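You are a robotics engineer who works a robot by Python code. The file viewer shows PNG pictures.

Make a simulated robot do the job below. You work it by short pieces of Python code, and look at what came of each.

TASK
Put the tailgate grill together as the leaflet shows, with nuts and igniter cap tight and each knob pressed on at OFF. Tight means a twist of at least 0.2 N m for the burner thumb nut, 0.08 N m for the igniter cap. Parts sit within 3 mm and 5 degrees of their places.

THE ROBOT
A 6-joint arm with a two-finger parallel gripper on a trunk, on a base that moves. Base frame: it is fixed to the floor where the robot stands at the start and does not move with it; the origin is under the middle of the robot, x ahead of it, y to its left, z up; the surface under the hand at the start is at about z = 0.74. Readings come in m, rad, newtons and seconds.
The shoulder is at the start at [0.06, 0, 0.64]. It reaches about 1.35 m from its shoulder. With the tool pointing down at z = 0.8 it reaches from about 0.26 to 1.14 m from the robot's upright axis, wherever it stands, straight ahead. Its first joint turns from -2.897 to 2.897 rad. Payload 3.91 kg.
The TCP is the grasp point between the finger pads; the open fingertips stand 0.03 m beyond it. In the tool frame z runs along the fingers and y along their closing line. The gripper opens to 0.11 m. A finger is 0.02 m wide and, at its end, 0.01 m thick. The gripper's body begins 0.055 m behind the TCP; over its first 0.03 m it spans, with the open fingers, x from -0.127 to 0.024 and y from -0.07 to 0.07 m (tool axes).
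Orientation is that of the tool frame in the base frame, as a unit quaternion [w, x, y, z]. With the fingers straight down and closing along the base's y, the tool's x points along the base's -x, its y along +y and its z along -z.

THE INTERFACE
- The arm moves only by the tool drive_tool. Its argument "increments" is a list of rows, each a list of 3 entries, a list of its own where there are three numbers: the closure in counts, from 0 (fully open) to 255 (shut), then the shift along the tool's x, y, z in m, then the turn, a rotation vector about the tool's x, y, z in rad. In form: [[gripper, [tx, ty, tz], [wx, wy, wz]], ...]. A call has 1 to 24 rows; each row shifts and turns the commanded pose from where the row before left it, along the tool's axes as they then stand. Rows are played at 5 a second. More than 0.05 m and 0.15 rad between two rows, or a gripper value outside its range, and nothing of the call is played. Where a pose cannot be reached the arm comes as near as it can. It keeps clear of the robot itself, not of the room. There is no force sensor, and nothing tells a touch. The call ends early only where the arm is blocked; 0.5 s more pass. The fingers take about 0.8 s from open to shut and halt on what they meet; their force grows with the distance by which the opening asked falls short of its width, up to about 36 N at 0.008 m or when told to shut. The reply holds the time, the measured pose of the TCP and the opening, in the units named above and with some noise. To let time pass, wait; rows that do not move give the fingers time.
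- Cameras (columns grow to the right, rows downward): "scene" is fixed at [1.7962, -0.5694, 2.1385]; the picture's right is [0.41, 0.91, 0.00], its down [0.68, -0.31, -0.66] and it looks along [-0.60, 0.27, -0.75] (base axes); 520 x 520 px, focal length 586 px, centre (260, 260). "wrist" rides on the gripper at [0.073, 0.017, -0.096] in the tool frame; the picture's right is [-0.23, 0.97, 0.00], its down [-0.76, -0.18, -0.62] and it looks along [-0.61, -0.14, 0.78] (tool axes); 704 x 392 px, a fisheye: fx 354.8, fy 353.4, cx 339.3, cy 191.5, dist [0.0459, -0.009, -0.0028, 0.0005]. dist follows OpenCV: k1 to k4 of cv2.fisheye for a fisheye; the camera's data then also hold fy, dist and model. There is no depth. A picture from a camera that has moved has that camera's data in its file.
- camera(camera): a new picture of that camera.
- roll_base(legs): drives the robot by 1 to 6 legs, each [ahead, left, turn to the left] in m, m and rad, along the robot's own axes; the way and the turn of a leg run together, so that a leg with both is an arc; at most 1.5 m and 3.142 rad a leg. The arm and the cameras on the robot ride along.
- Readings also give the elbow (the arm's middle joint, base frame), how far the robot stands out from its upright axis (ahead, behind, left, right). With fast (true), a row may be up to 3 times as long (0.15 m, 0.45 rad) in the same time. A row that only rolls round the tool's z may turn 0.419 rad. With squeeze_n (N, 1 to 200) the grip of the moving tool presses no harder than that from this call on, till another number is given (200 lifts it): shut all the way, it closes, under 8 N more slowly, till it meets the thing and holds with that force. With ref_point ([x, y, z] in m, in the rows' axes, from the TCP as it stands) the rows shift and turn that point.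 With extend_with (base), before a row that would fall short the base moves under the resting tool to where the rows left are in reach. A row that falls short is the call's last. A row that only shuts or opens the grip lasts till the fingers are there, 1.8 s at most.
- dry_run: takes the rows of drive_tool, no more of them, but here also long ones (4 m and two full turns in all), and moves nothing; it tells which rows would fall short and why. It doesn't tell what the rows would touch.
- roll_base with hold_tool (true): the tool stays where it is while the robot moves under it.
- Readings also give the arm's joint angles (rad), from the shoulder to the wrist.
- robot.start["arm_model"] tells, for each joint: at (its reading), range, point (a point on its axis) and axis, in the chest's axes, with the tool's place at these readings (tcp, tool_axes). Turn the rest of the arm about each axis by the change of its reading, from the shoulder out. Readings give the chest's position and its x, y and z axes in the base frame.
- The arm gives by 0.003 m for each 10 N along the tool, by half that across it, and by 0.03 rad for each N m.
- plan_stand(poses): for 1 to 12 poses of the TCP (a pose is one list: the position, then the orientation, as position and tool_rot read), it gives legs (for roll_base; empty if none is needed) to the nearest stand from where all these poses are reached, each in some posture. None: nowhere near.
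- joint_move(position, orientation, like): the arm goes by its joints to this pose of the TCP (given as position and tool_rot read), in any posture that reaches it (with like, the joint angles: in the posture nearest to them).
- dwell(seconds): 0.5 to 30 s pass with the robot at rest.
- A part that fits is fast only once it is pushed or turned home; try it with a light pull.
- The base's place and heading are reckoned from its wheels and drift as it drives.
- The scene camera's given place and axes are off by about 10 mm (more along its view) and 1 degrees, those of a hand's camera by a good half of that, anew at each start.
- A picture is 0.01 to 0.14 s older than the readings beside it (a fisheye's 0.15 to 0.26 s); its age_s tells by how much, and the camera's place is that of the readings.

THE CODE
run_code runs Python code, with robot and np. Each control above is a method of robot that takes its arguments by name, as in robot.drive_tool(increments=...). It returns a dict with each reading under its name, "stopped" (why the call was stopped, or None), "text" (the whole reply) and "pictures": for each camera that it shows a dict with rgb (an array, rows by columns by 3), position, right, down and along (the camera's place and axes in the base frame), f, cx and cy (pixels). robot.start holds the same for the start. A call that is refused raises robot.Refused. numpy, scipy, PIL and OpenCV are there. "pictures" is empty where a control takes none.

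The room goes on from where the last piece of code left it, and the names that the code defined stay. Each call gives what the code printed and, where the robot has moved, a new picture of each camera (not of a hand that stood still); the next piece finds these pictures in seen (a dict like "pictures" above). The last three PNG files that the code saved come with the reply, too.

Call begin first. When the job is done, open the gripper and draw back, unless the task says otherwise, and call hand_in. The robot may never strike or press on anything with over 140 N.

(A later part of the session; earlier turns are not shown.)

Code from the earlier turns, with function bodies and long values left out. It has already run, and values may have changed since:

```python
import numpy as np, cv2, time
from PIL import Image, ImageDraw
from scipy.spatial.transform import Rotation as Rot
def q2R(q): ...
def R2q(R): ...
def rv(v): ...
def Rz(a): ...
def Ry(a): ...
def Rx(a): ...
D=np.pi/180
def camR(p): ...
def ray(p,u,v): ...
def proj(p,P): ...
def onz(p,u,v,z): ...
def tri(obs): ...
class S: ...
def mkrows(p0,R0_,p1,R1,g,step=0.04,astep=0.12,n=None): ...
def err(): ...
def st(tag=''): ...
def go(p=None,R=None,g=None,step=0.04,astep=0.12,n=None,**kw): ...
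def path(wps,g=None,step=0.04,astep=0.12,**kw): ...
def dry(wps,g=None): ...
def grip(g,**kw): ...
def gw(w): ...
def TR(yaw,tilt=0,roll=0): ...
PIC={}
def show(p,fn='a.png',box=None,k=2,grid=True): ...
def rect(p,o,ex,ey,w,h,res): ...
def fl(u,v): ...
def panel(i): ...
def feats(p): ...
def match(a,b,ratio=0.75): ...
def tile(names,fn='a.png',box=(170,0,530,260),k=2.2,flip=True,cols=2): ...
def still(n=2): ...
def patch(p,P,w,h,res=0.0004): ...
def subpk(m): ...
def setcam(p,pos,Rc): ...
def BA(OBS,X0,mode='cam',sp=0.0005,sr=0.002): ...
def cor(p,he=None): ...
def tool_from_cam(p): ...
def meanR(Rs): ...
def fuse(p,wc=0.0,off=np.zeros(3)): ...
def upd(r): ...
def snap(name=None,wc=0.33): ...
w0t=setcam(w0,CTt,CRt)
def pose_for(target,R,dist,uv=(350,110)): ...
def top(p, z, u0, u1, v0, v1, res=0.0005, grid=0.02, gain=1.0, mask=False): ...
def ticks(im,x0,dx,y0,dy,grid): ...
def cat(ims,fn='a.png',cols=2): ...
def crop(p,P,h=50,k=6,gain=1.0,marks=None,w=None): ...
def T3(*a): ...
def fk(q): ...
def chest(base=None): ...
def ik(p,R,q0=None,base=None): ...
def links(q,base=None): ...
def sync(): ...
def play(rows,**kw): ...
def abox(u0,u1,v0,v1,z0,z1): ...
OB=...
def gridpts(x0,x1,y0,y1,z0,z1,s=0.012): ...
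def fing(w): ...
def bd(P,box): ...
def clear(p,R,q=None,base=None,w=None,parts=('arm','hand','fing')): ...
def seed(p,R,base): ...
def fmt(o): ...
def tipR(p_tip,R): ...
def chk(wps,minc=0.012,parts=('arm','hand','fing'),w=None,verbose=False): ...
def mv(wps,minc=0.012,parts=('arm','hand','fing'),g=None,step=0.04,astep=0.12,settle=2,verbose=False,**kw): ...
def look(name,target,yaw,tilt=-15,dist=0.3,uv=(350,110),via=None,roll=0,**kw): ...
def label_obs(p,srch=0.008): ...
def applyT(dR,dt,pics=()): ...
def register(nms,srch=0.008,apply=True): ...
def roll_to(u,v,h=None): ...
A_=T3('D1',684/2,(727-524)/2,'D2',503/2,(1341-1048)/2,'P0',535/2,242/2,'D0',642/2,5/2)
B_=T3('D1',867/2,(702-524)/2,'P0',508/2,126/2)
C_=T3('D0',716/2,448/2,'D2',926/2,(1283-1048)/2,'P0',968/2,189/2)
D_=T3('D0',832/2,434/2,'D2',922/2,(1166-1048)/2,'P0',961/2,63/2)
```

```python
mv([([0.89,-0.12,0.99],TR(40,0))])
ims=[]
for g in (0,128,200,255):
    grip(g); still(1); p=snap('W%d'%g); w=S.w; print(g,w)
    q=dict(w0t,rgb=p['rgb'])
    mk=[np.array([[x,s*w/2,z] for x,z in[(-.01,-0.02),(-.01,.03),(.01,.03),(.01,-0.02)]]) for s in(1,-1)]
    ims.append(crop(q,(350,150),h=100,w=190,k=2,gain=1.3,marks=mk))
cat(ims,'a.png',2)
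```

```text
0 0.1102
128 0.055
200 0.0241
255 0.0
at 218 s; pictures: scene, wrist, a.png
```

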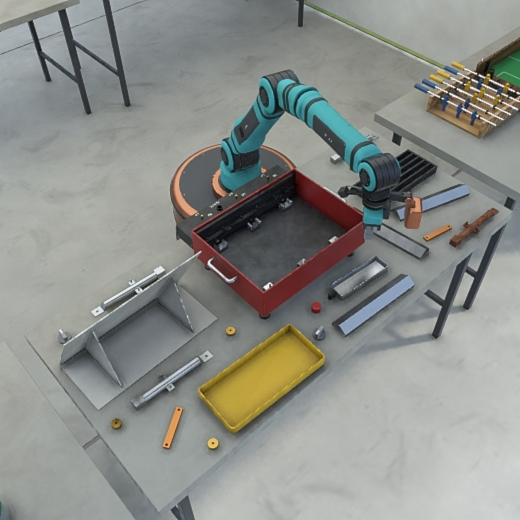

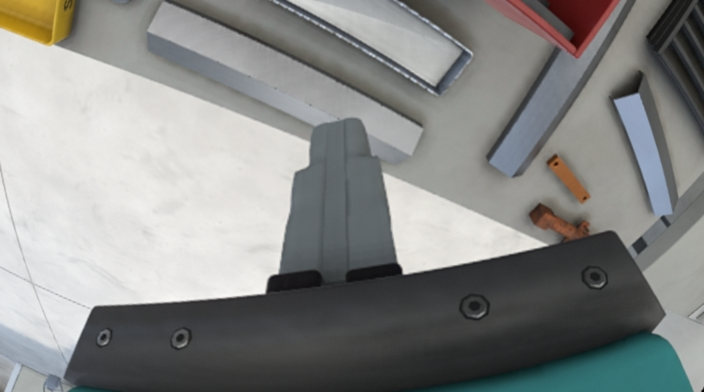

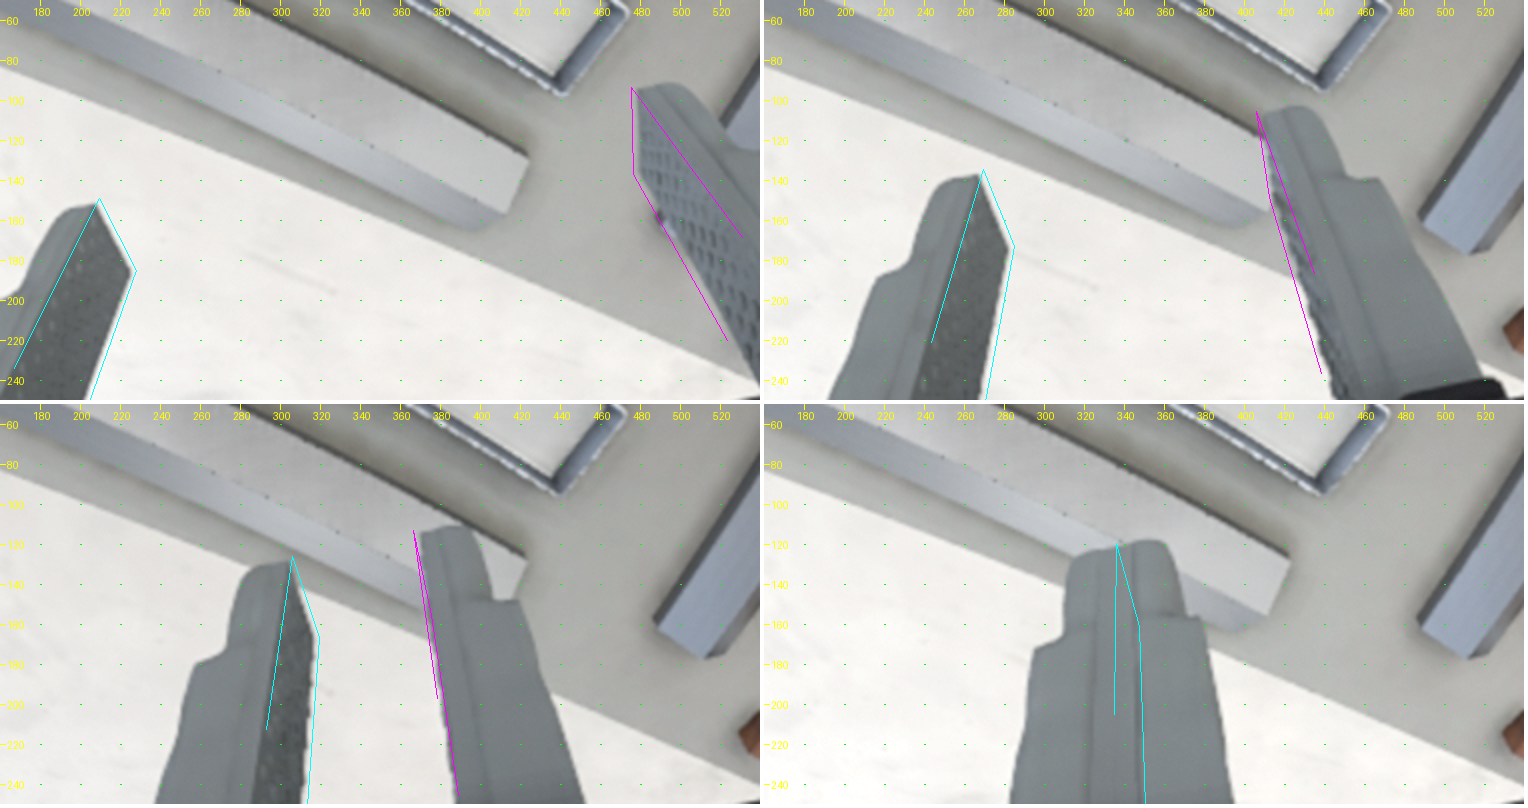

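```python
mv([([0.7,0.10,1.0],TR(60,0)),([0.47,0.13,0.97],TR(90,0)),([0.47,0.13,0.785],None)],verbose=True)
log=[]
for z in np.arange(0.778,0.7665,-0.001):
    go([0.47,0.13,z]); still(1); snap(); log.append((z,S.p[2]-z,S.mp[2]-z)); 
    if S.mp[2]-z>0.0035: break
go([0.47,0.13,0.80]); still(1); st()
print(np.round(np.array(log)*1000,1))
```

```text
clear: arm 87(wallL) hand 33(wallL) fing 12(table)
 p [0.4689 0.1299 0.8006] err mm [-1.1 -0.1  0.6] deg [ 0.23 -0.12  0.19] w 0.0000 t 233.2
[[778.    2.    1.9]
 [777.    1.6   1. ]
 [776.    2.3   2.1]
 [775.    1.1   1.2]
 [774.    2.1   1.1]
 [773.    1.1   1.3]
 [772.    2.3   1.9]
 [771.    0.3   1.1]
 [770.    1.3   2.1]
 [769.    0.2   0.7]
 [768.    0.9   1.4]
 [767.    1.9   2.3]]
at 233 s; pictures: scene, wrist
```

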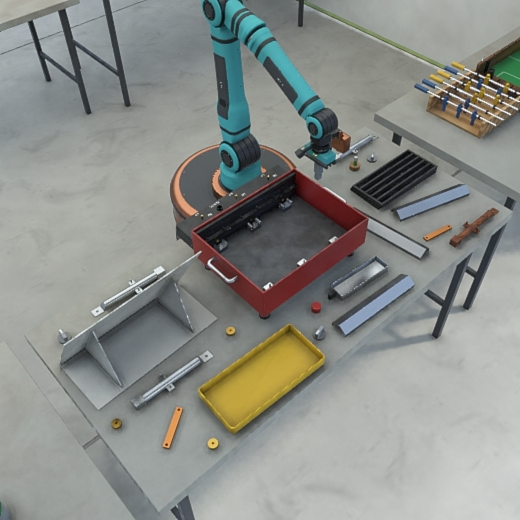

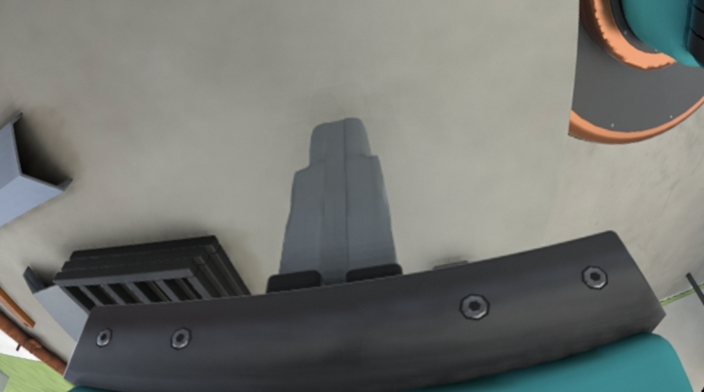

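```python
def gray(p): return cv2.cvtColor(p['rgb'],cv2.COLOR_RGB2GRAY).astype(np.float32)
def shift(a,b,box,m=12):
    x0,y0,x1,y1=box; t=gray(a)[y0:y1,x0:x1]; im=gray(b)[max(0,y0-m):y1+m,x0-m:x1+m]
    i,j,v=subpk(cv2.matchTemplate(im,t,cv2.TM_CCOEFF_NORMED)); return np.array([i-m,j-min(m,y0)]),v
go([0.47,0.13,0.776]); still(1); p0=snap(); log=[]
for z in np.arange(0.775,0.7625,-0.001):
    go([0.47,0.13,z]); still(1); p=snap(); s_,v=shift(p0,p,(110,225,180,280),20); log.append((z*1000,(S.p[2]-z)*1000,(S.mp[2]-z)*1000,*s_)); 
    if len(log)>3 and abs(log[-1][4]-log[-4][4])<0.8: break
go([0.47,0.13,0.80]); still(1); st()
print(np.round(np.array(log),2))
```

```text
p [0.4703 0.1298 0.8008] err mm [ 0.3 -0.2  0.8] deg [ 0.23 -0.12  0.19] w 0.0000 t 244.2
[[775.     0.8    0.51   0.9    1.13]
 [774.     0.8    0.9    8.37   2.11]
 [773.    -0.1    0.15  -2.86   3.92]
 [772.     1.8    1.61  -7.69   4.88]
 [771.     1.3    1.39   4.55   5.99]
 [770.     1.7    1.3   -0.3    6.92]
 [769.     0.9    0.61   1.31   8.2 ]
 [768.     1.5    1.21  -7.33   8.94]
 [767.     2.5    2.23  -6.13   9.01]
 [766.     3.5    2.99  -4.73   9.11]
 [765.     4.5    3.98  -3.75   9.15]]
at 244 s; pictures: scene, wrist
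```

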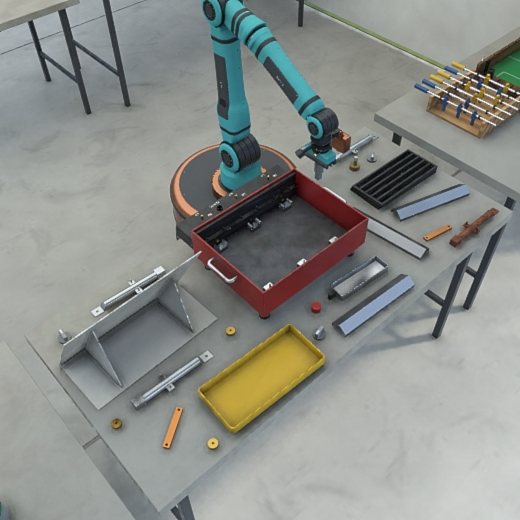

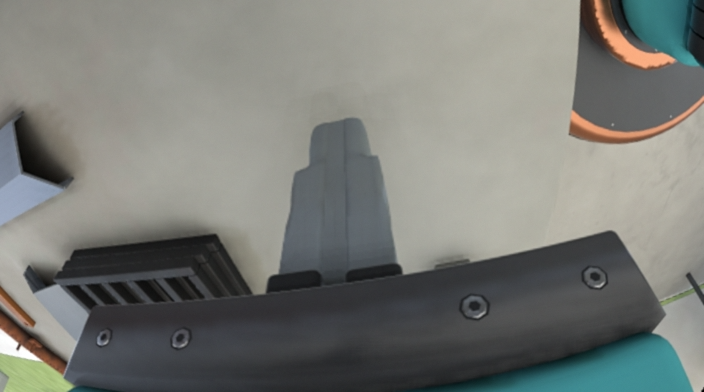

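```python
ZT=0.740; OB['table']=abox(0.365,1.03,-0.965,0.49,0.68,ZT)
def calib(n=4,amp=0.002,apply=True,rot=True):
    p0=S.cp.copy(); E=[];A=[]
    for i in range(n):
        go(p0+[0,0,amp*(i%2==0)]); still(1); snap(); E.append(S.mp-S.cp); A.append(Rot.from_matrix(S.mR@S.cR.T).as_rotvec())
    e=np.mean(E,0); a=np.mean(A,0); print('calib mm',np.round(e*1000,2),'deg',np.round(a/D,2))
    if apply:
        R=S.cR; S.cp=S.cp+e
        if rot: S.cR=rv(a)@S.cR
        go(p0,R); still(1)
def tip(pt,R,d=0.03): return np.asarray(pt,float)-R@np.array([0,0,d])
Rg=TR(86,38); pg=tip([0.892,-0.1666,0.752],Rg)
mv([([0.47,0.13,0.97],None),([0.89,-0.10,0.99],TR(86,10)),(pg+[0,0,0.16],Rg),(pg+[0,0,0.035],Rg)],g=gw(0.024),minc=0.008,verbose=True)
calib(); p=snap('D3'); st()
rim=np.array([A_,B_,D_,C_,A_])
crop(p,(350,130),h=130,w=200,k=3,gain=1.2,marks=[rim,[0.892,-0.1666,0.7635],np.array([S.cp+S.cR@[0,0,0.03],S.cp+S.cR@[0,0,0.03]-[0,0,0.035]])]).save('a.png')
```

```text
clear: arm 35(wallB) hand 13(wallB) fing 41(table)
calib mm [0.1  1.25 1.17] deg [ 0.19 -0.02  0.27]
 p [ 0.8905 -0.1854  0.811 ] err mm [-0.2 -0.4  0.4] deg [ 0.25  0.05 -0.19] w 0.0243 t 256.5
at 257 s; pictures: scene, wrist, a.png
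```

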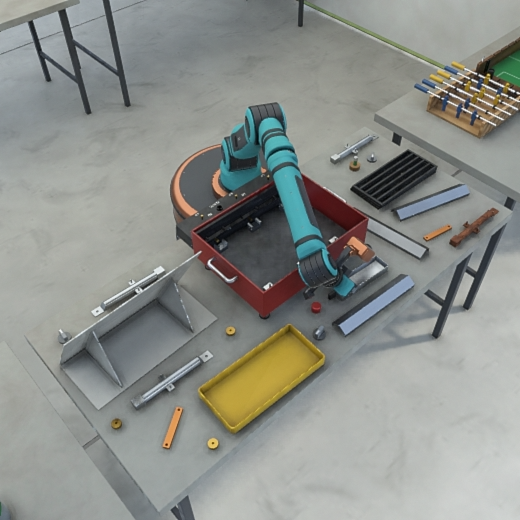

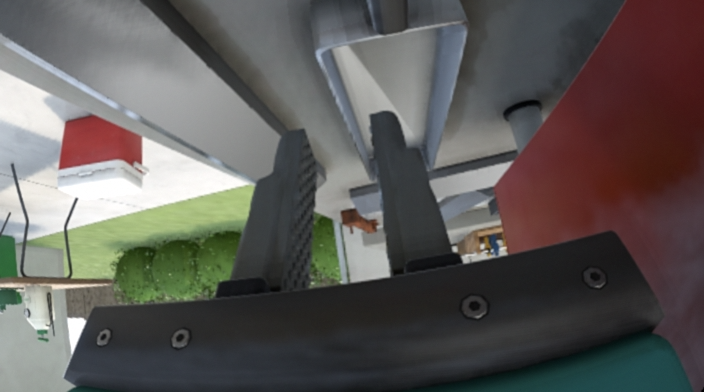

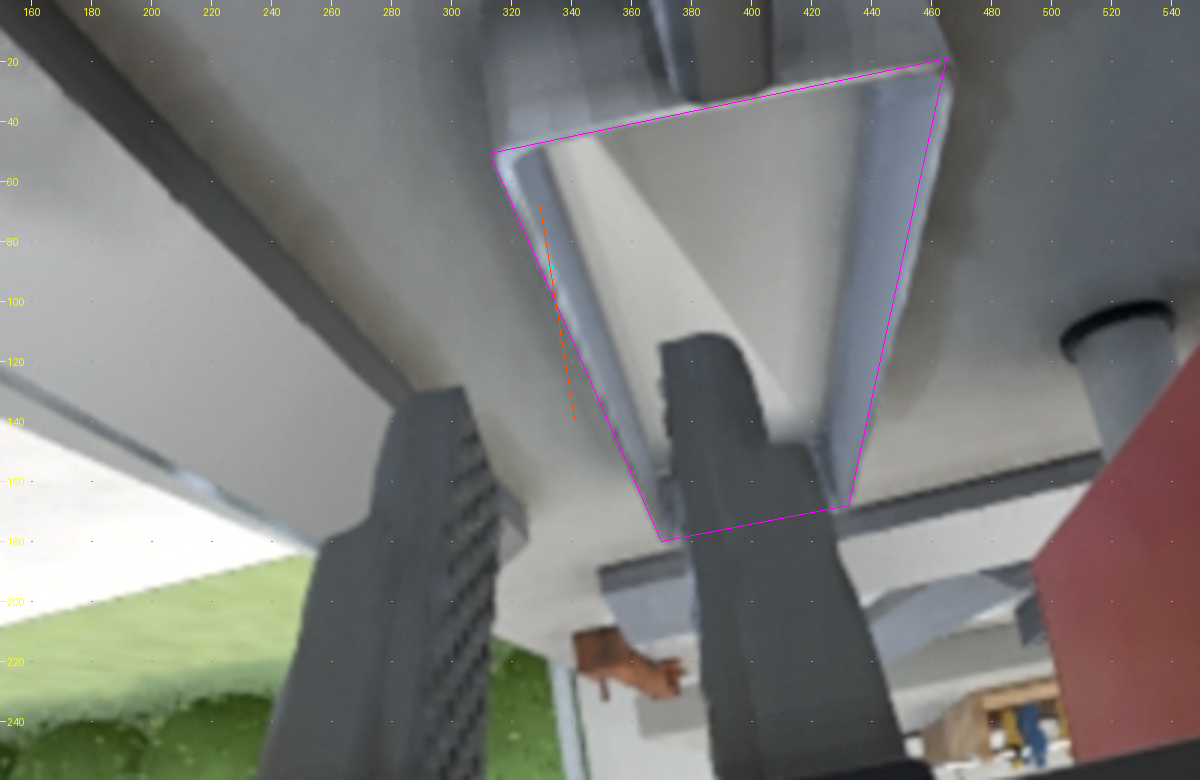

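```python
for t in (38,34,30):
    R=TR(86,t); p=tip([0.892,-0.1666,0.752],R); q,ok,o=clear(p,R); print(t,ok,fmt(o),links(q)['wr'],links(q)['fa'])
sc=robot.camera(camera='scene')['pictures']['scene']
Image.fromarray(sc['rgb']).crop((240,150,420,340)).resize((1080,1140),Image.BICUBIC).save('a.png')
```

```text
38 True arm 14(wallB) hand 13(wallB) fing 6(table) [ 0.8819 -0.3109  0.9372] [ 0.5662 -0.1468  1.0463]
34 True arm 23(wallB) hand 13(wallB) fing 6(table) [ 0.8828 -0.2976  0.9469] [ 0.5644 -0.1373  1.0536]
30 True arm 30(wallB) hand 14(wallB) fing 7(table) [ 0.8838 -0.2838  0.9555] [ 0.5628 -0.1274  1.0604]
at 257 s; pictures: a.png
```

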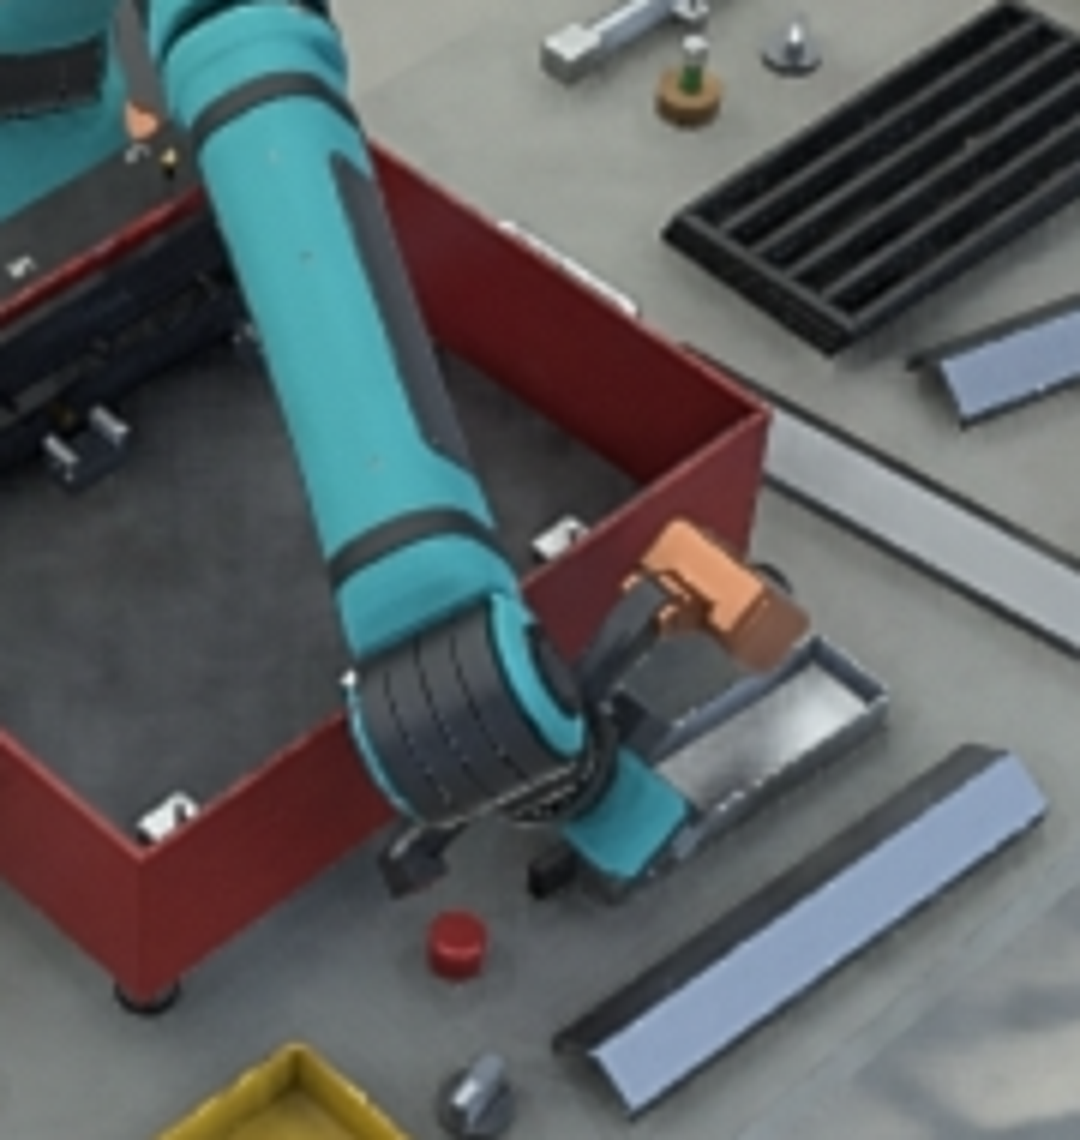

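```python
Rg=TR(86,36); pg=tip([0.892,-0.1666,0.7515],Rg)
mv([(pg+[0,0,0.03],Rg),(pg,Rg)],minc=0.003,step=0.01,verbose=True); st(); snap('D4')
grip(255); still(2); st(); snap('D5')
go(S.cp+[0,0,0.03],step=0.008); still(2); st(); snap('D6')
def tooldelta(a,b,P):  # points fixed to the tool from picture a to picture b
    return (np.atleast_2d(P)-PIC[a]['fp'])@PIC[a]['fR']@PIC[b]['fR'].T+PIC[b]['fp']
cat([crop(n,(380,130),h=130,w=190,k=2,gain=1.2,marks=[m]) for n,m in [('D4',rim),('D5',rim),('D6',tooldelta('D5','D6',rim))]],'a.png',2)
```

```text
clear: arm 18(wallB) hand 13(wallB) fing 6(table)
 p [ 0.8905 -0.1839  0.7749] err mm [-0.3  0.3 -0.9] deg [ 0.08 -0.07 -0.32] w 0.0243 t 258.4
 p [ 0.8901 -0.183   0.7746] err mm [-0.6  1.1 -1.2] deg [ 0.25 -0.13 -0.24] w 0.0022 t 259.5
 p [ 0.8906 -0.1851  0.8039] err mm [-0.1 -0.9 -1.9] deg [-0.12 -0.16 -0.45] w 0.0022 t 261.1
at 261 s; pictures: scene, wrist, a.png
```

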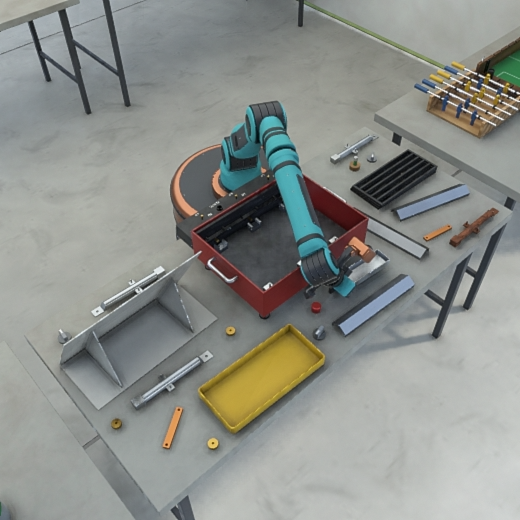

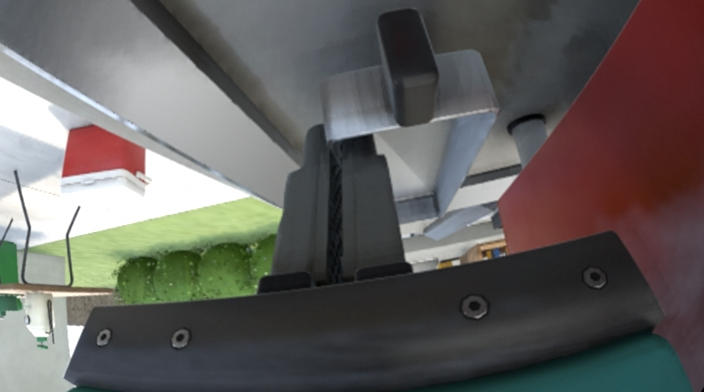

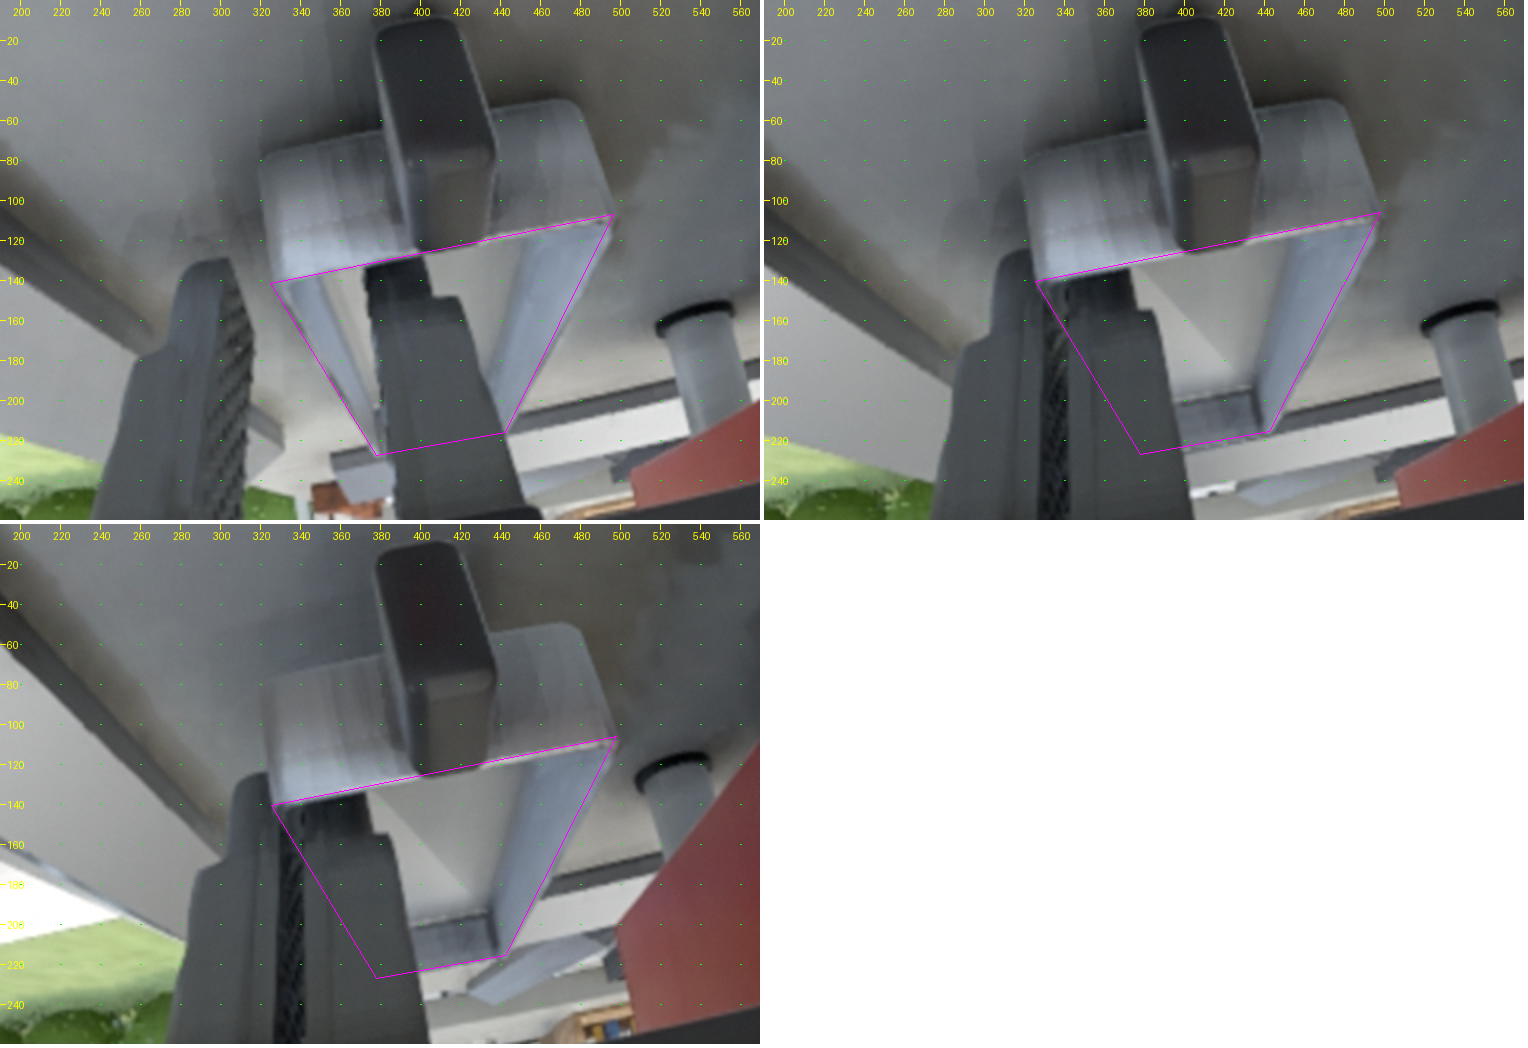

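```python
def onplane(p,u,v,P0,n):
    p=PIC[p] if isinstance(p,str) else p
    d=ray(p,u,v); o=p['position']; return o+d*((np.asarray(P0)-o)@n)/(d@n)
ax=Rz(86*D)@[1,0,0]; O=np.array([0.8637,-0.1949,0.7635])
print([onplane('D5',u,v,O,ax) for u,v in[(350,71),(385,65),(450,52)]],[onplane('D5',u,v,O-ax*0.026,ax) for u,v in[(397,10),(413,76)]])
def hold(name,O,Ro):
    p=PIC[name]; S.ho=p['fR'].T@(np.asarray(O)-p['fp']); S.hR=p['fR'].T@Ro
def tool_for(O,Ro):
    R=Ro@S.hR.T; return np.asarray(O,float)-R@S.ho,R
def obj_now(p=None):
    if p is None: return S.cp+S.cR@S.ho,S.cR@S.hR
    p=PIC[p] if isinstance(p,str) else p
    return p['fp']+p['fR']@S.ho,p['fR']@S.hR
hold('D5',O,Rz(86*D))   # origin: near-end centre of the rim
wps=[(S.cp+[0.0,0,0.20],None),tool_for([0.62,-0.2,1.02],Rz(40*D)),tool_for([0.30,-0.22,1.02],Rz(0)),tool_for([0.17,-0.2195,0.97],Rz(0)),tool_for([0.17,-0.2195,0.80],Rz(0)),tool_for([0.215,-0.2195,0.777],Rz(0))]
print(dry(wps)); mv(wps,verbose=True,step=0.03,astep=0.1); calib(); p=snap('D7'); st()
rimL=np.array([[0,.0275,0],[.198,.0275,0],[.198,-.0275,0],[0,-.0275,0],[0,.0275,0]])
o,Ro=obj_now(p)
chan=[np.array([[0.437,-0.2195+s*0.0375,0.770],[0.437,-0.2195+s*0.0375,0.751],[0.455,-0.2195+s*0.029,0.751],[0.607,-0.2195+s*0.029,0.751]]) for s in(1,-1)]
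crop(p,(400,160),h=90,w=130,k=5,gain=1.4,marks=[o+rimL@Ro.T]+chan).save('a.png')
```

```text
[array([ 0.8797, -0.196 ,  0.7405]), array([ 0.8681, -0.1952,  0.7409]), array([ 0.8459, -0.1937,  0.7404])] [array([ 0.8611, -0.2208,  0.7415]), array([ 0.8618, -0.2208,  0.7629])]
every row is in reach
clear: arm 43(wallB) hand 13(wallB) fing 61(table)
calib mm [-0.04  1.16 -0.13] deg [-0.19  0.02  0.02]
 p [ 0.2287 -0.246   0.7879] err mm [ 0.2 -0.4 -1.2] deg [ 0.2  -0.11  0.06] w 0.0022 t 274.6
at 275 s; pictures: scene, wrist, a.png
```

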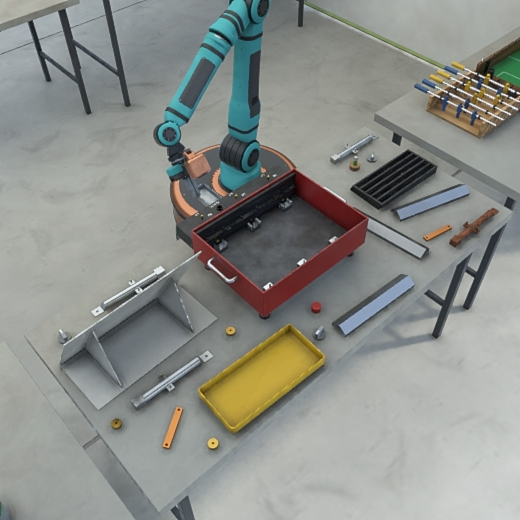

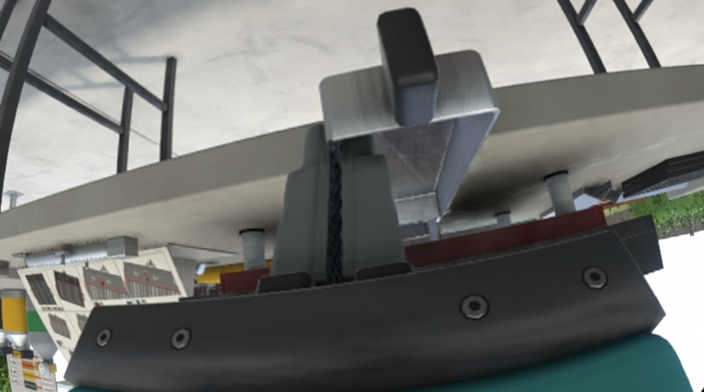

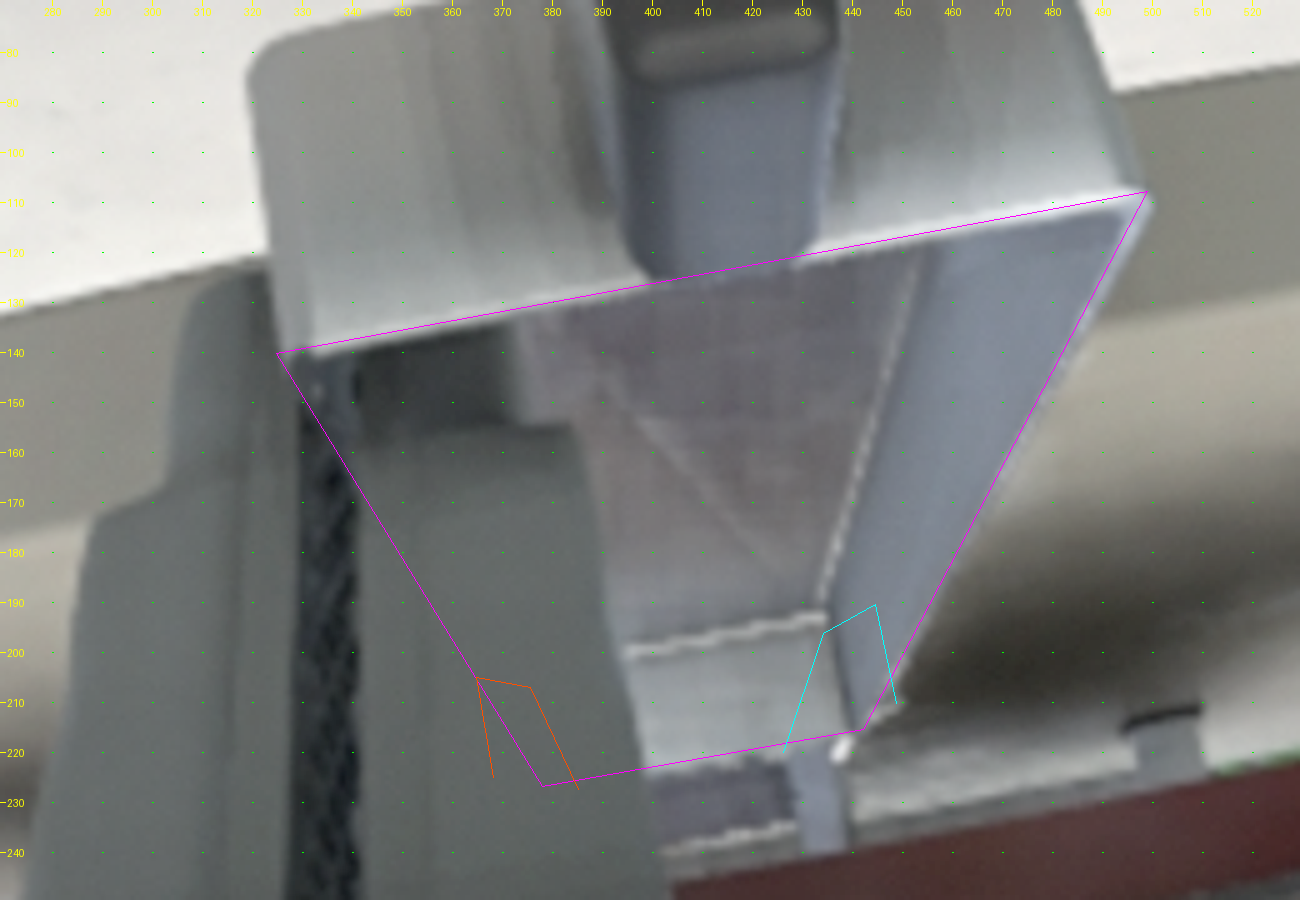

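```python
for i,v in enumerate((-0.0803,-0.2203,-0.3603)): OB['stem%d'%i]=abox(0.431,0.438,v-0.0035,v+0.0035,0.866,0.887)
OB['ign']=abox(0.425,0.445,-0.301,-0.279,0.866,0.877)
def guarded(p1,R1=None,stp=0.002,tol=0.0028,verbose=True,fn=None):
    p0,R0_=S.cp.copy(),S.cR.copy(); p1=np.array(p1,float); R1=R0_ if R1 is None else R1; n=max(1,int(np.ceil(np.linalg.norm(p1-p0)/stp-1e-6))); dv=Rot.from_matrix(R0_.T@R1).as_rotvec(); log=[]
    hit=False
    for i in range(1,n+1):
        go(p0+(p1-p0)*i/n,R0_@rv(dv*i/n),step=0.006); still(1); p=snap(); e=S.mp-S.cp
        log.append(np.r_[S.cp*1000,e*1000,Rot.from_matrix(S.mR@S.cR.T).as_rotvec()/D,S.w*1000])
        if np.linalg.norm(e)>tol: hit=True; break
    if verbose:
        for l in (log if verbose is True else log[-verbose:]): print('cmd %.1f %.1f %.1f | err %.1f %.1f %.1f | rot %.2f %.2f %.2f | w %.1f'%tuple(l))
    return hit
pt,Rt=tool_for([0.345,-0.2195,0.7765],Rz(0)); chk([(pt,Rt)],0.006,verbose=True)
print(guarded(pt,Rt,0.012)); p=snap('D8')
o,Ro=obj_now(p)
crop(p,(400,140),h=130,w=170,k=4,gain=1.4,marks=[o+rimL@Ro.T]+chan).save('a.png')
```

```text
clear: arm 75(panel) hand 16(panel) fing 18(table)
cmd 240.3 -245.6 789.1 | err -0.5 -0.2 -0.4 | rot 0.11 -0.13 -0.01 | w 2.2
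cmd 252.1 -245.6 789.0 | err -0.6 0.0 0.0 | rot 0.05 -0.14 0.00 | w 2.2
cmd 263.9 -245.6 789.0 | err -0.3 -0.0 0.3 | rot 0.15 -0.17 0.04 | w 2.2
cmd 275.7 -245.6 788.9 | err 0.1 -0.1 0.1 | rot 0.10 -0.12 -0.01 | w 2.2
cmd 287.5 -245.6 788.9 | err 0.1 0.7 -1.2 | rot 0.16 -0.13 0.00 | w 2.2
cmd 299.4 -245.6 788.8 | err -0.9 -0.1 0.2 | rot 0.17 -0.12 0.04 | w 2.2
cmd 311.2 -245.6 788.8 | err -1.0 -0.7 0.1 | rot 0.14 -0.16 0.03 | w 2.2
cmd 323.0 -245.6 788.7 | err -1.2 -0.6 -0.7 | rot 0.10 -0.11 -0.01 | w 2.2
cmd 334.8 -245.6 788.7 | err -0.7 -0.2 -0.4 | rot 0.12 -0.15 -0.06 | w 2.2
cmd 346.6 -245.6 788.6 | err -2.0 -0.7 -1.2 | rot 0.14 -0.14 0.04 | w 2.2
cmd 358.5 -245.6 788.6 | err -0.9 -0.2 -1.3 | rot 0.12 -0.14 0.02 | w 2.2
False
at 287 s; pictures: scene, wrist, a.png
```

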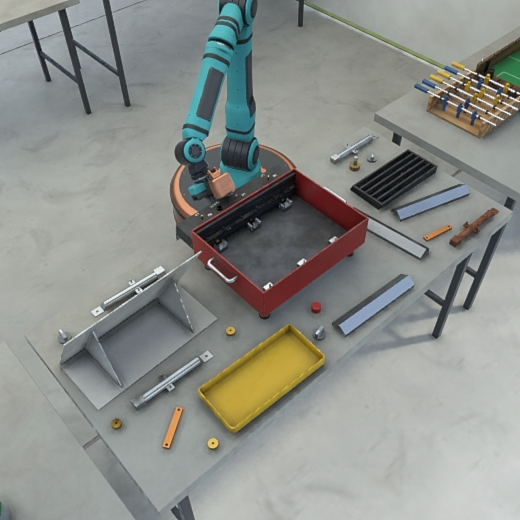

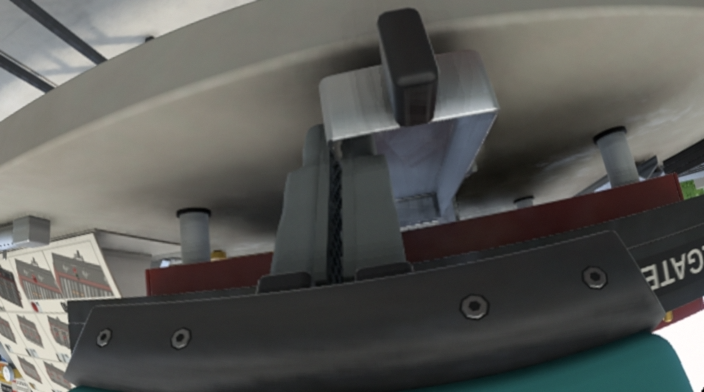

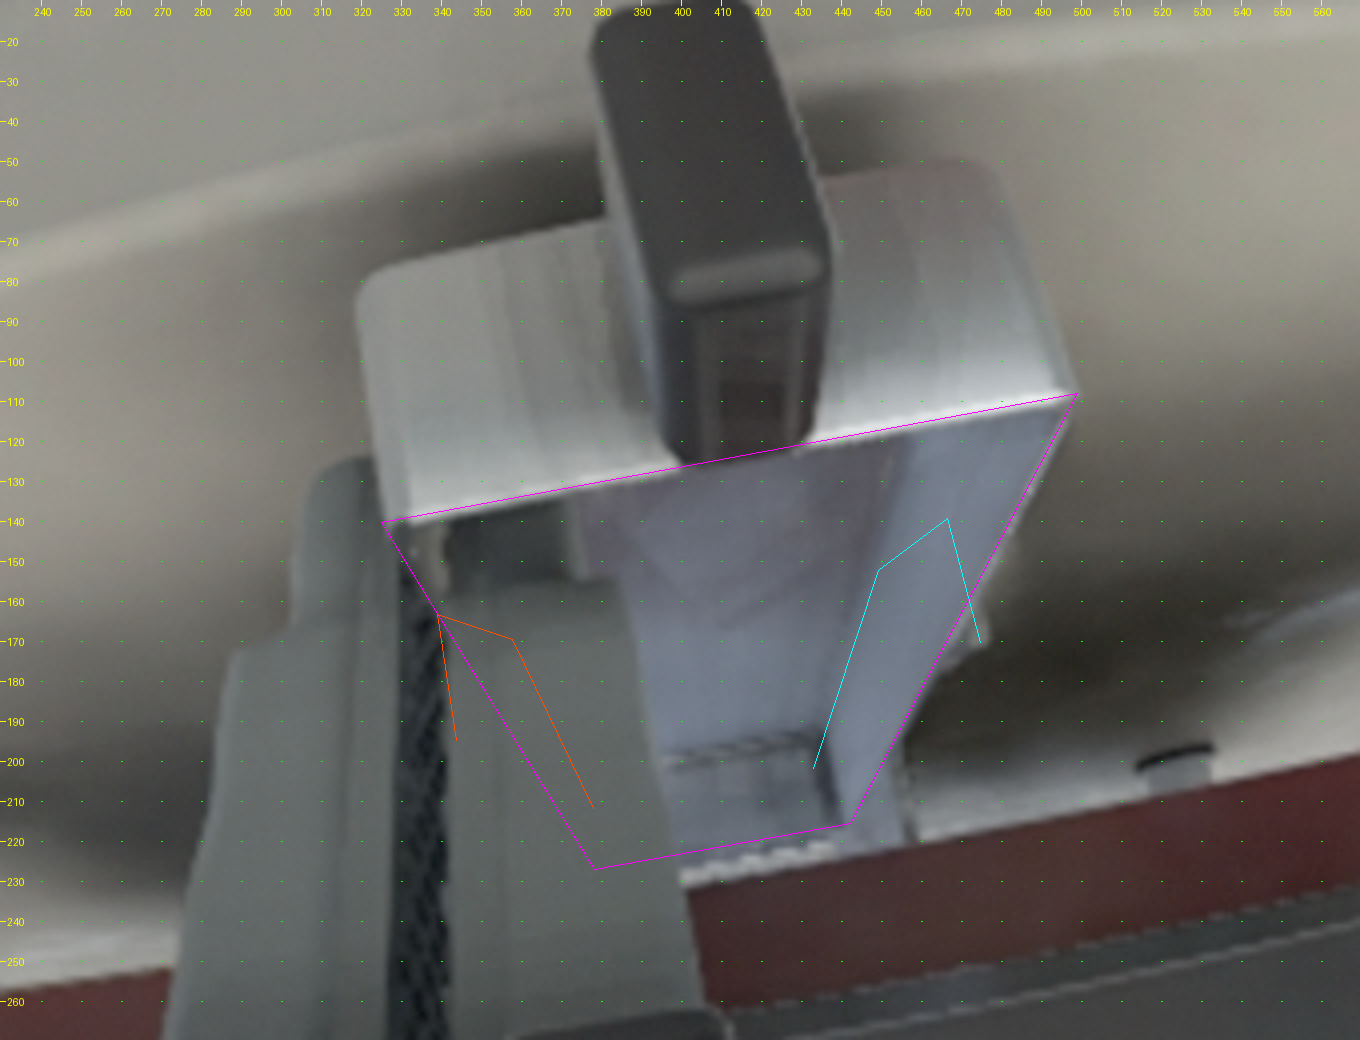

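```python
pt,Rt=tool_for([0.352,-0.2195,0.7755],Rz(0)); chk([(pt,Rt)],0.006,verbose=True); guarded(pt,Rt,0.004)
piv=np.array([0.455,-0.2195,0.752]); Rp=Ry(-5.5*D); o=piv+Rp@(np.array([0.352,-0.2195,0.7755])-piv)
pt,Rt=tool_for(o,Rp); chk([(pt,Rt)],0.003,verbose=True); print(o); guarded(pt,Rt,0.0025)
grip(gw(0.02)); still(2); snap('D9')
go(S.cp-S.cR[:,2]*0.03+[0,0,0.012],step=0.01); go(S.cp+[-0.03,0.02,0.01],step=0.02); still(2); p=snap('D10'); st()
cat([crop(p,(380,130),h=130,w=190,k=3,gain=1.3,marks=[o+rimL@Rp.T])],'a.png')
```

```text
clear: arm 68(panel) hand 11(panel) fing 17(table)
cmd 362.0 -245.6 788.1 | err -1.8 0.3 -1.1 | rot 0.07 -0.09 -0.02 | w 2.2
cmd 365.5 -245.6 787.6 | err -1.6 -1.0 -0.4 | rot 0.08 -0.13 -0.09 | w 2.2
clear: arm 77(panel) hand 13(panel) fing 10(table)
[ 0.3502 -0.2195  0.7655]
cmd 364.7 -245.6 785.4 | err -1.0 -0.4 -0.0 | rot 0.27 0.15 0.02 | w 2.2
cmd 364.0 -245.6 783.2 | err -1.1 -1.7 -0.1 | rot 0.17 -0.09 0.02 | w 2.2
cmd 363.2 -245.6 781.0 | err -2.5 -1.0 -0.8 | rot 0.24 0.09 0.02 | w 2.2
 p [ 0.3115 -0.2259  0.8256] err mm [-2.2 -0.4 -0.3] deg [0.19 0.05 0.06] w 0.0202 t 295.1
at 295 s; pictures: scene, wrist, a.png
```

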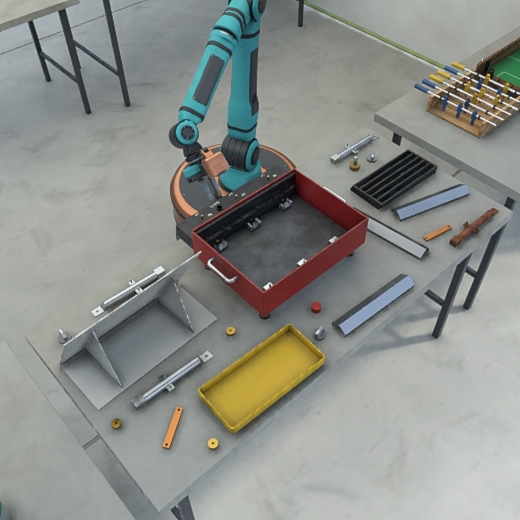

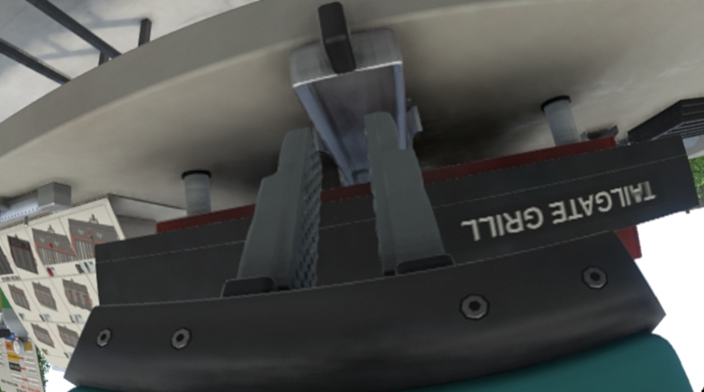

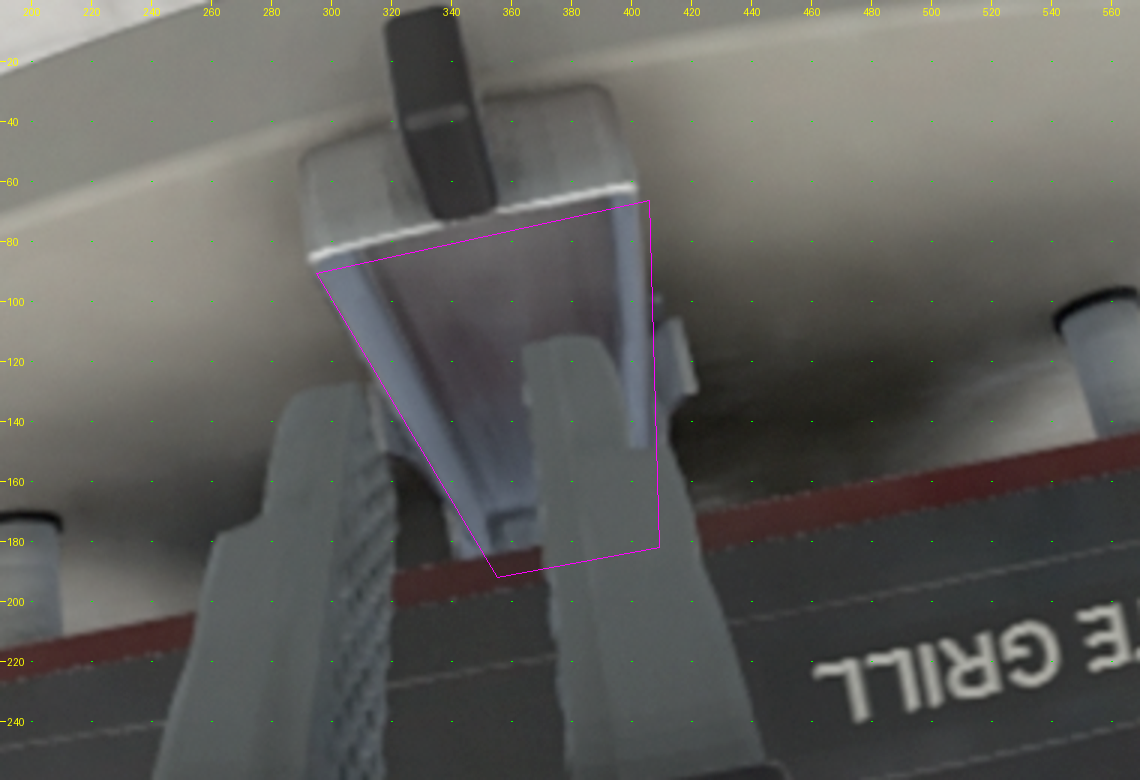

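```python
print('table edge',[onz(PIC['D10'],u,v,0.7405) for u,v in[(440,14),(220,66)]])
o=(onz(PIC['D10'],292.5,86.5,0.7635)+onz(PIC['D10'],401.5,62.5,0.7635))/2; print(o)
OB['table']=abox(0.33,1.03,-0.965,0.49,0.68,ZT)
Rg=TR(0,60); pg=tip([o[0]-0.012,o[1],0.7545],Rg)
mv([([0.26,-0.22,0.81],Rg),(pg-Rg[:,2]*0.03,Rg)],g=gw(0.03),verbose=True); calib(); p=snap('D11')
crop(p,(350,130),h=130,w=190,k=3,gain=1.3,marks=[o+rimL@Ry(-6.5*D).T,np.array([S.cp+S.cR@[0,0,0.03],S.cp+S.cR@[0,0,0.06]])]).save('a.png')
```

```text
table edge [array([ 0.347 , -0.1686,  0.7405]), array([ 0.3468, -0.2859,  0.7405])]
[ 0.349  -0.2208  0.7635]
clear: arm 149(table) hand 98(panel) fing 32(table)
calib mm [-1.44 -0.66  0.82] deg [ 0.14  0.23 -0.17]
at 301 s; pictures: scene, wrist, a.png
```

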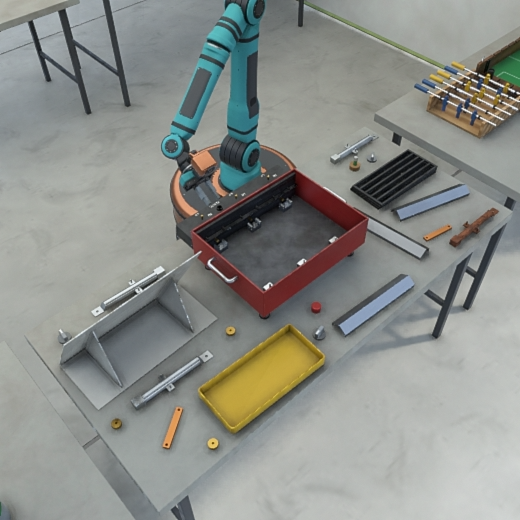

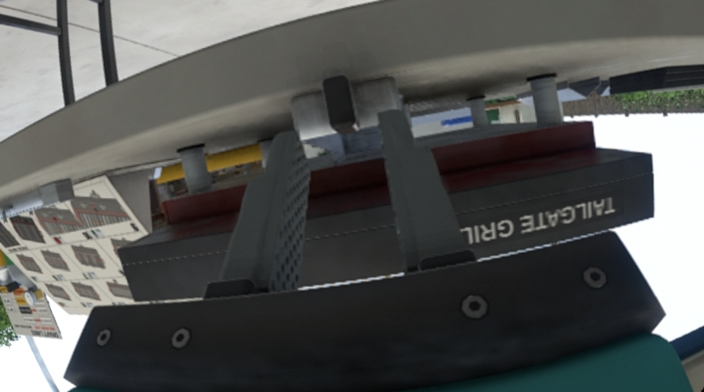

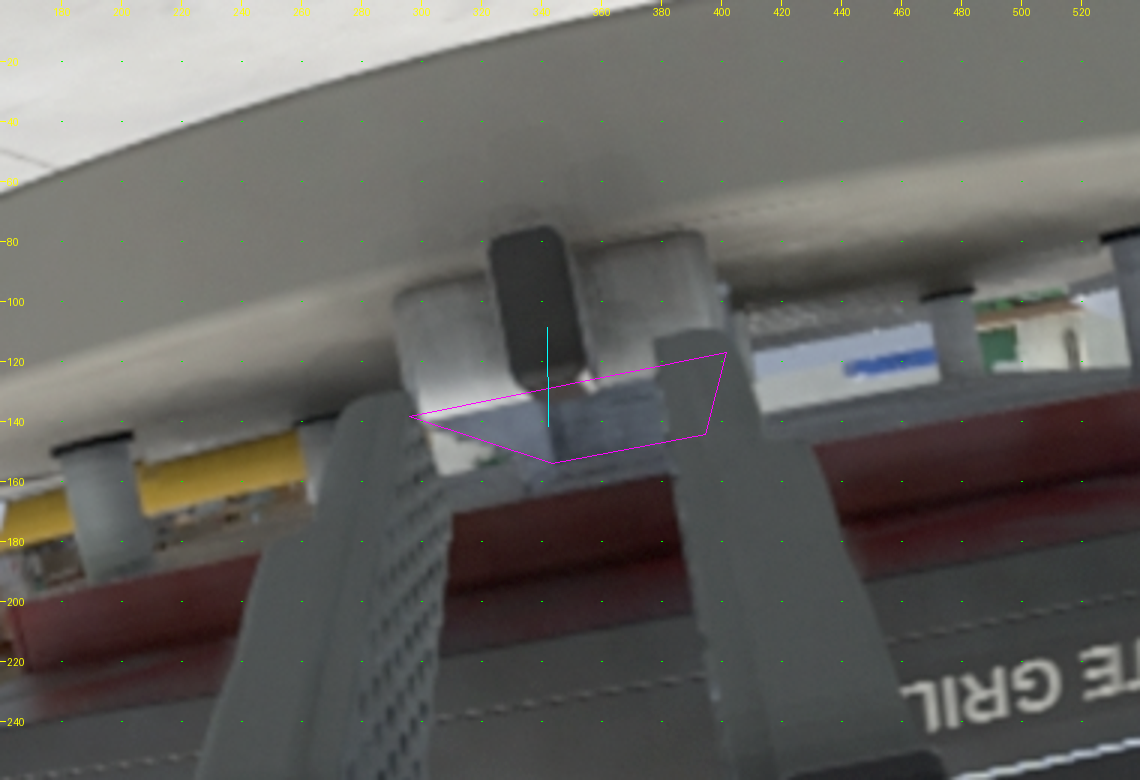

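```python
pg=tip([0.3385,-0.2208,0.7535],Rg); mv([(pg,Rg)],minc=0.003,step=0.01)
grip(255); still(2); st(); snap('D12')
hold('D12',[0.349,-0.2208,0.7635],Ry(-5.9*D))
pt,Rt=tool_for([0.353,-0.2197,0.7752],Rz(0)); guarded(pt,Rt,0.003,0.004)
pt,Rt=tool_for([0.400,-0.2197,0.775],Rz(0)); chk([(pt+[0.014,0,0],Rt)],0.004,verbose=True); guarded(pt,Rt,0.008,0.0035)
pt,Rt=tool_for([0.414,-0.2197,0.775],Rz(0)); print(guarded(pt,Rt,0.0014,0.0035)); p=snap('D13'); print(obj_now(p)[0])
```

```text
p [ 0.3107 -0.2209  0.7662] err mm [-1.8 -0.1 -2.3] deg [ 0.07  0.01 -0.05] w 0.0113 t 304.0
cmd 313.2 -220.6 771.0 | err 0.7 0.7 -1.3 | rot -0.02 -0.03 -0.21 | w 11.3
cmd 313.9 -220.4 773.4 | err 0.5 -1.0 -0.4 | rot 0.06 -0.06 -0.15 | w 11.3
cmd 314.5 -220.2 775.9 | err 0.6 -0.1 -0.6 | rot 0.18 -0.02 -0.03 | w 11.3
cmd 315.2 -220.0 778.4 | err -0.3 -0.2 -1.2 | rot 0.08 -0.08 -0.10 | w 11.3
cmd 315.9 -219.8 780.9 | err 0.4 0.3 -1.0 | rot 0.14 -0.03 -0.04 | w 11.3
cmd 316.5 -219.7 783.3 | err 0.5 -0.8 -0.8 | rot -0.09 -0.11 -0.08 | w 11.3
clear: arm 81(panel) hand 22(panel) fing 15(panel)
cmd 324.4 -219.7 783.3 | err -0.7 0.6 -1.3 | rot -0.06 -0.10 -0.04 | w 11.3
cmd 332.2 -219.7 783.3 | err 1.4 0.2 -0.9 | rot -0.10 -0.11 -0.01 | w 11.3
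cmd 340.0 -219.7 783.2 | err 0.1 1.5 -1.0 | rot -0.11 -0.04 -0.05 | w 11.3
cmd 347.9 -219.7 783.2 | err 0.9 0.4 -0.5 | rot -0.20 -0.08 -0.04 | w 11.3
cmd 355.7 -219.7 783.2 | err -0.4 0.6 -0.3 | rot -0.12 -0.12 -0.09 | w 11.3
cmd 363.5 -219.7 783.1 | err 1.0 -0.1 -0.4 | rot -0.09 -0.05 -0.07 | w 11.3
cmd 364.9 -219.7 783.1 | err -0.2 0.0 -0.9 | rot -0.15 -0.07 -0.04 | w 11.3
cmd 366.3 -219.7 783.1 | err 0.7 0.8 -1.8 | rot -0.09 -0.10 -0.03 | w 11.3
cmd 367.7 -219.7 783.1 | err 0.4 -0.5 -0.1 | rot -0.15 -0.09 -0.06 | w 11.3
cmd 369.1 -219.7 783.1 | err 0.2 -0.3 -0.3 | rot -0.12 -0.10 -0.06 | w 11.3
cmd 370.5 -219.7 783.1 | err 0.1 -0.2 -1.1 | rot -0.10 -0.03 -0.04 | w 11.3
cmd 371.9 -219.7 783.1 | err -0.2 -0.3 -1.1 | rot -0.09 -0.07 -0.07 | w 11.3
cmd 373.3 -219.7 783.1 | err -0.3 0.4 -1.4 | rot -0.07 -0.03 -0.07 | w 11.3
cmd 374.7 -219.7 783.1 | err -1.5 0.2 -0.6 | rot -0.12 0.03 -0.03 | w 11.3
cmd 376.1 -219.7 783.1 | err -2.1 1.3 -0.0 | rot -0.03 0.15 -0.19 | w 11.3
cmd 377.5 -219.7 783.1 | err -3.5 1.1 -0.1 | rot -0.02 0.14 -0.16 | w 11.3
True
[ 0.4105 -0.2187  0.7748]
at 323 s; pictures: scene, wrist
```

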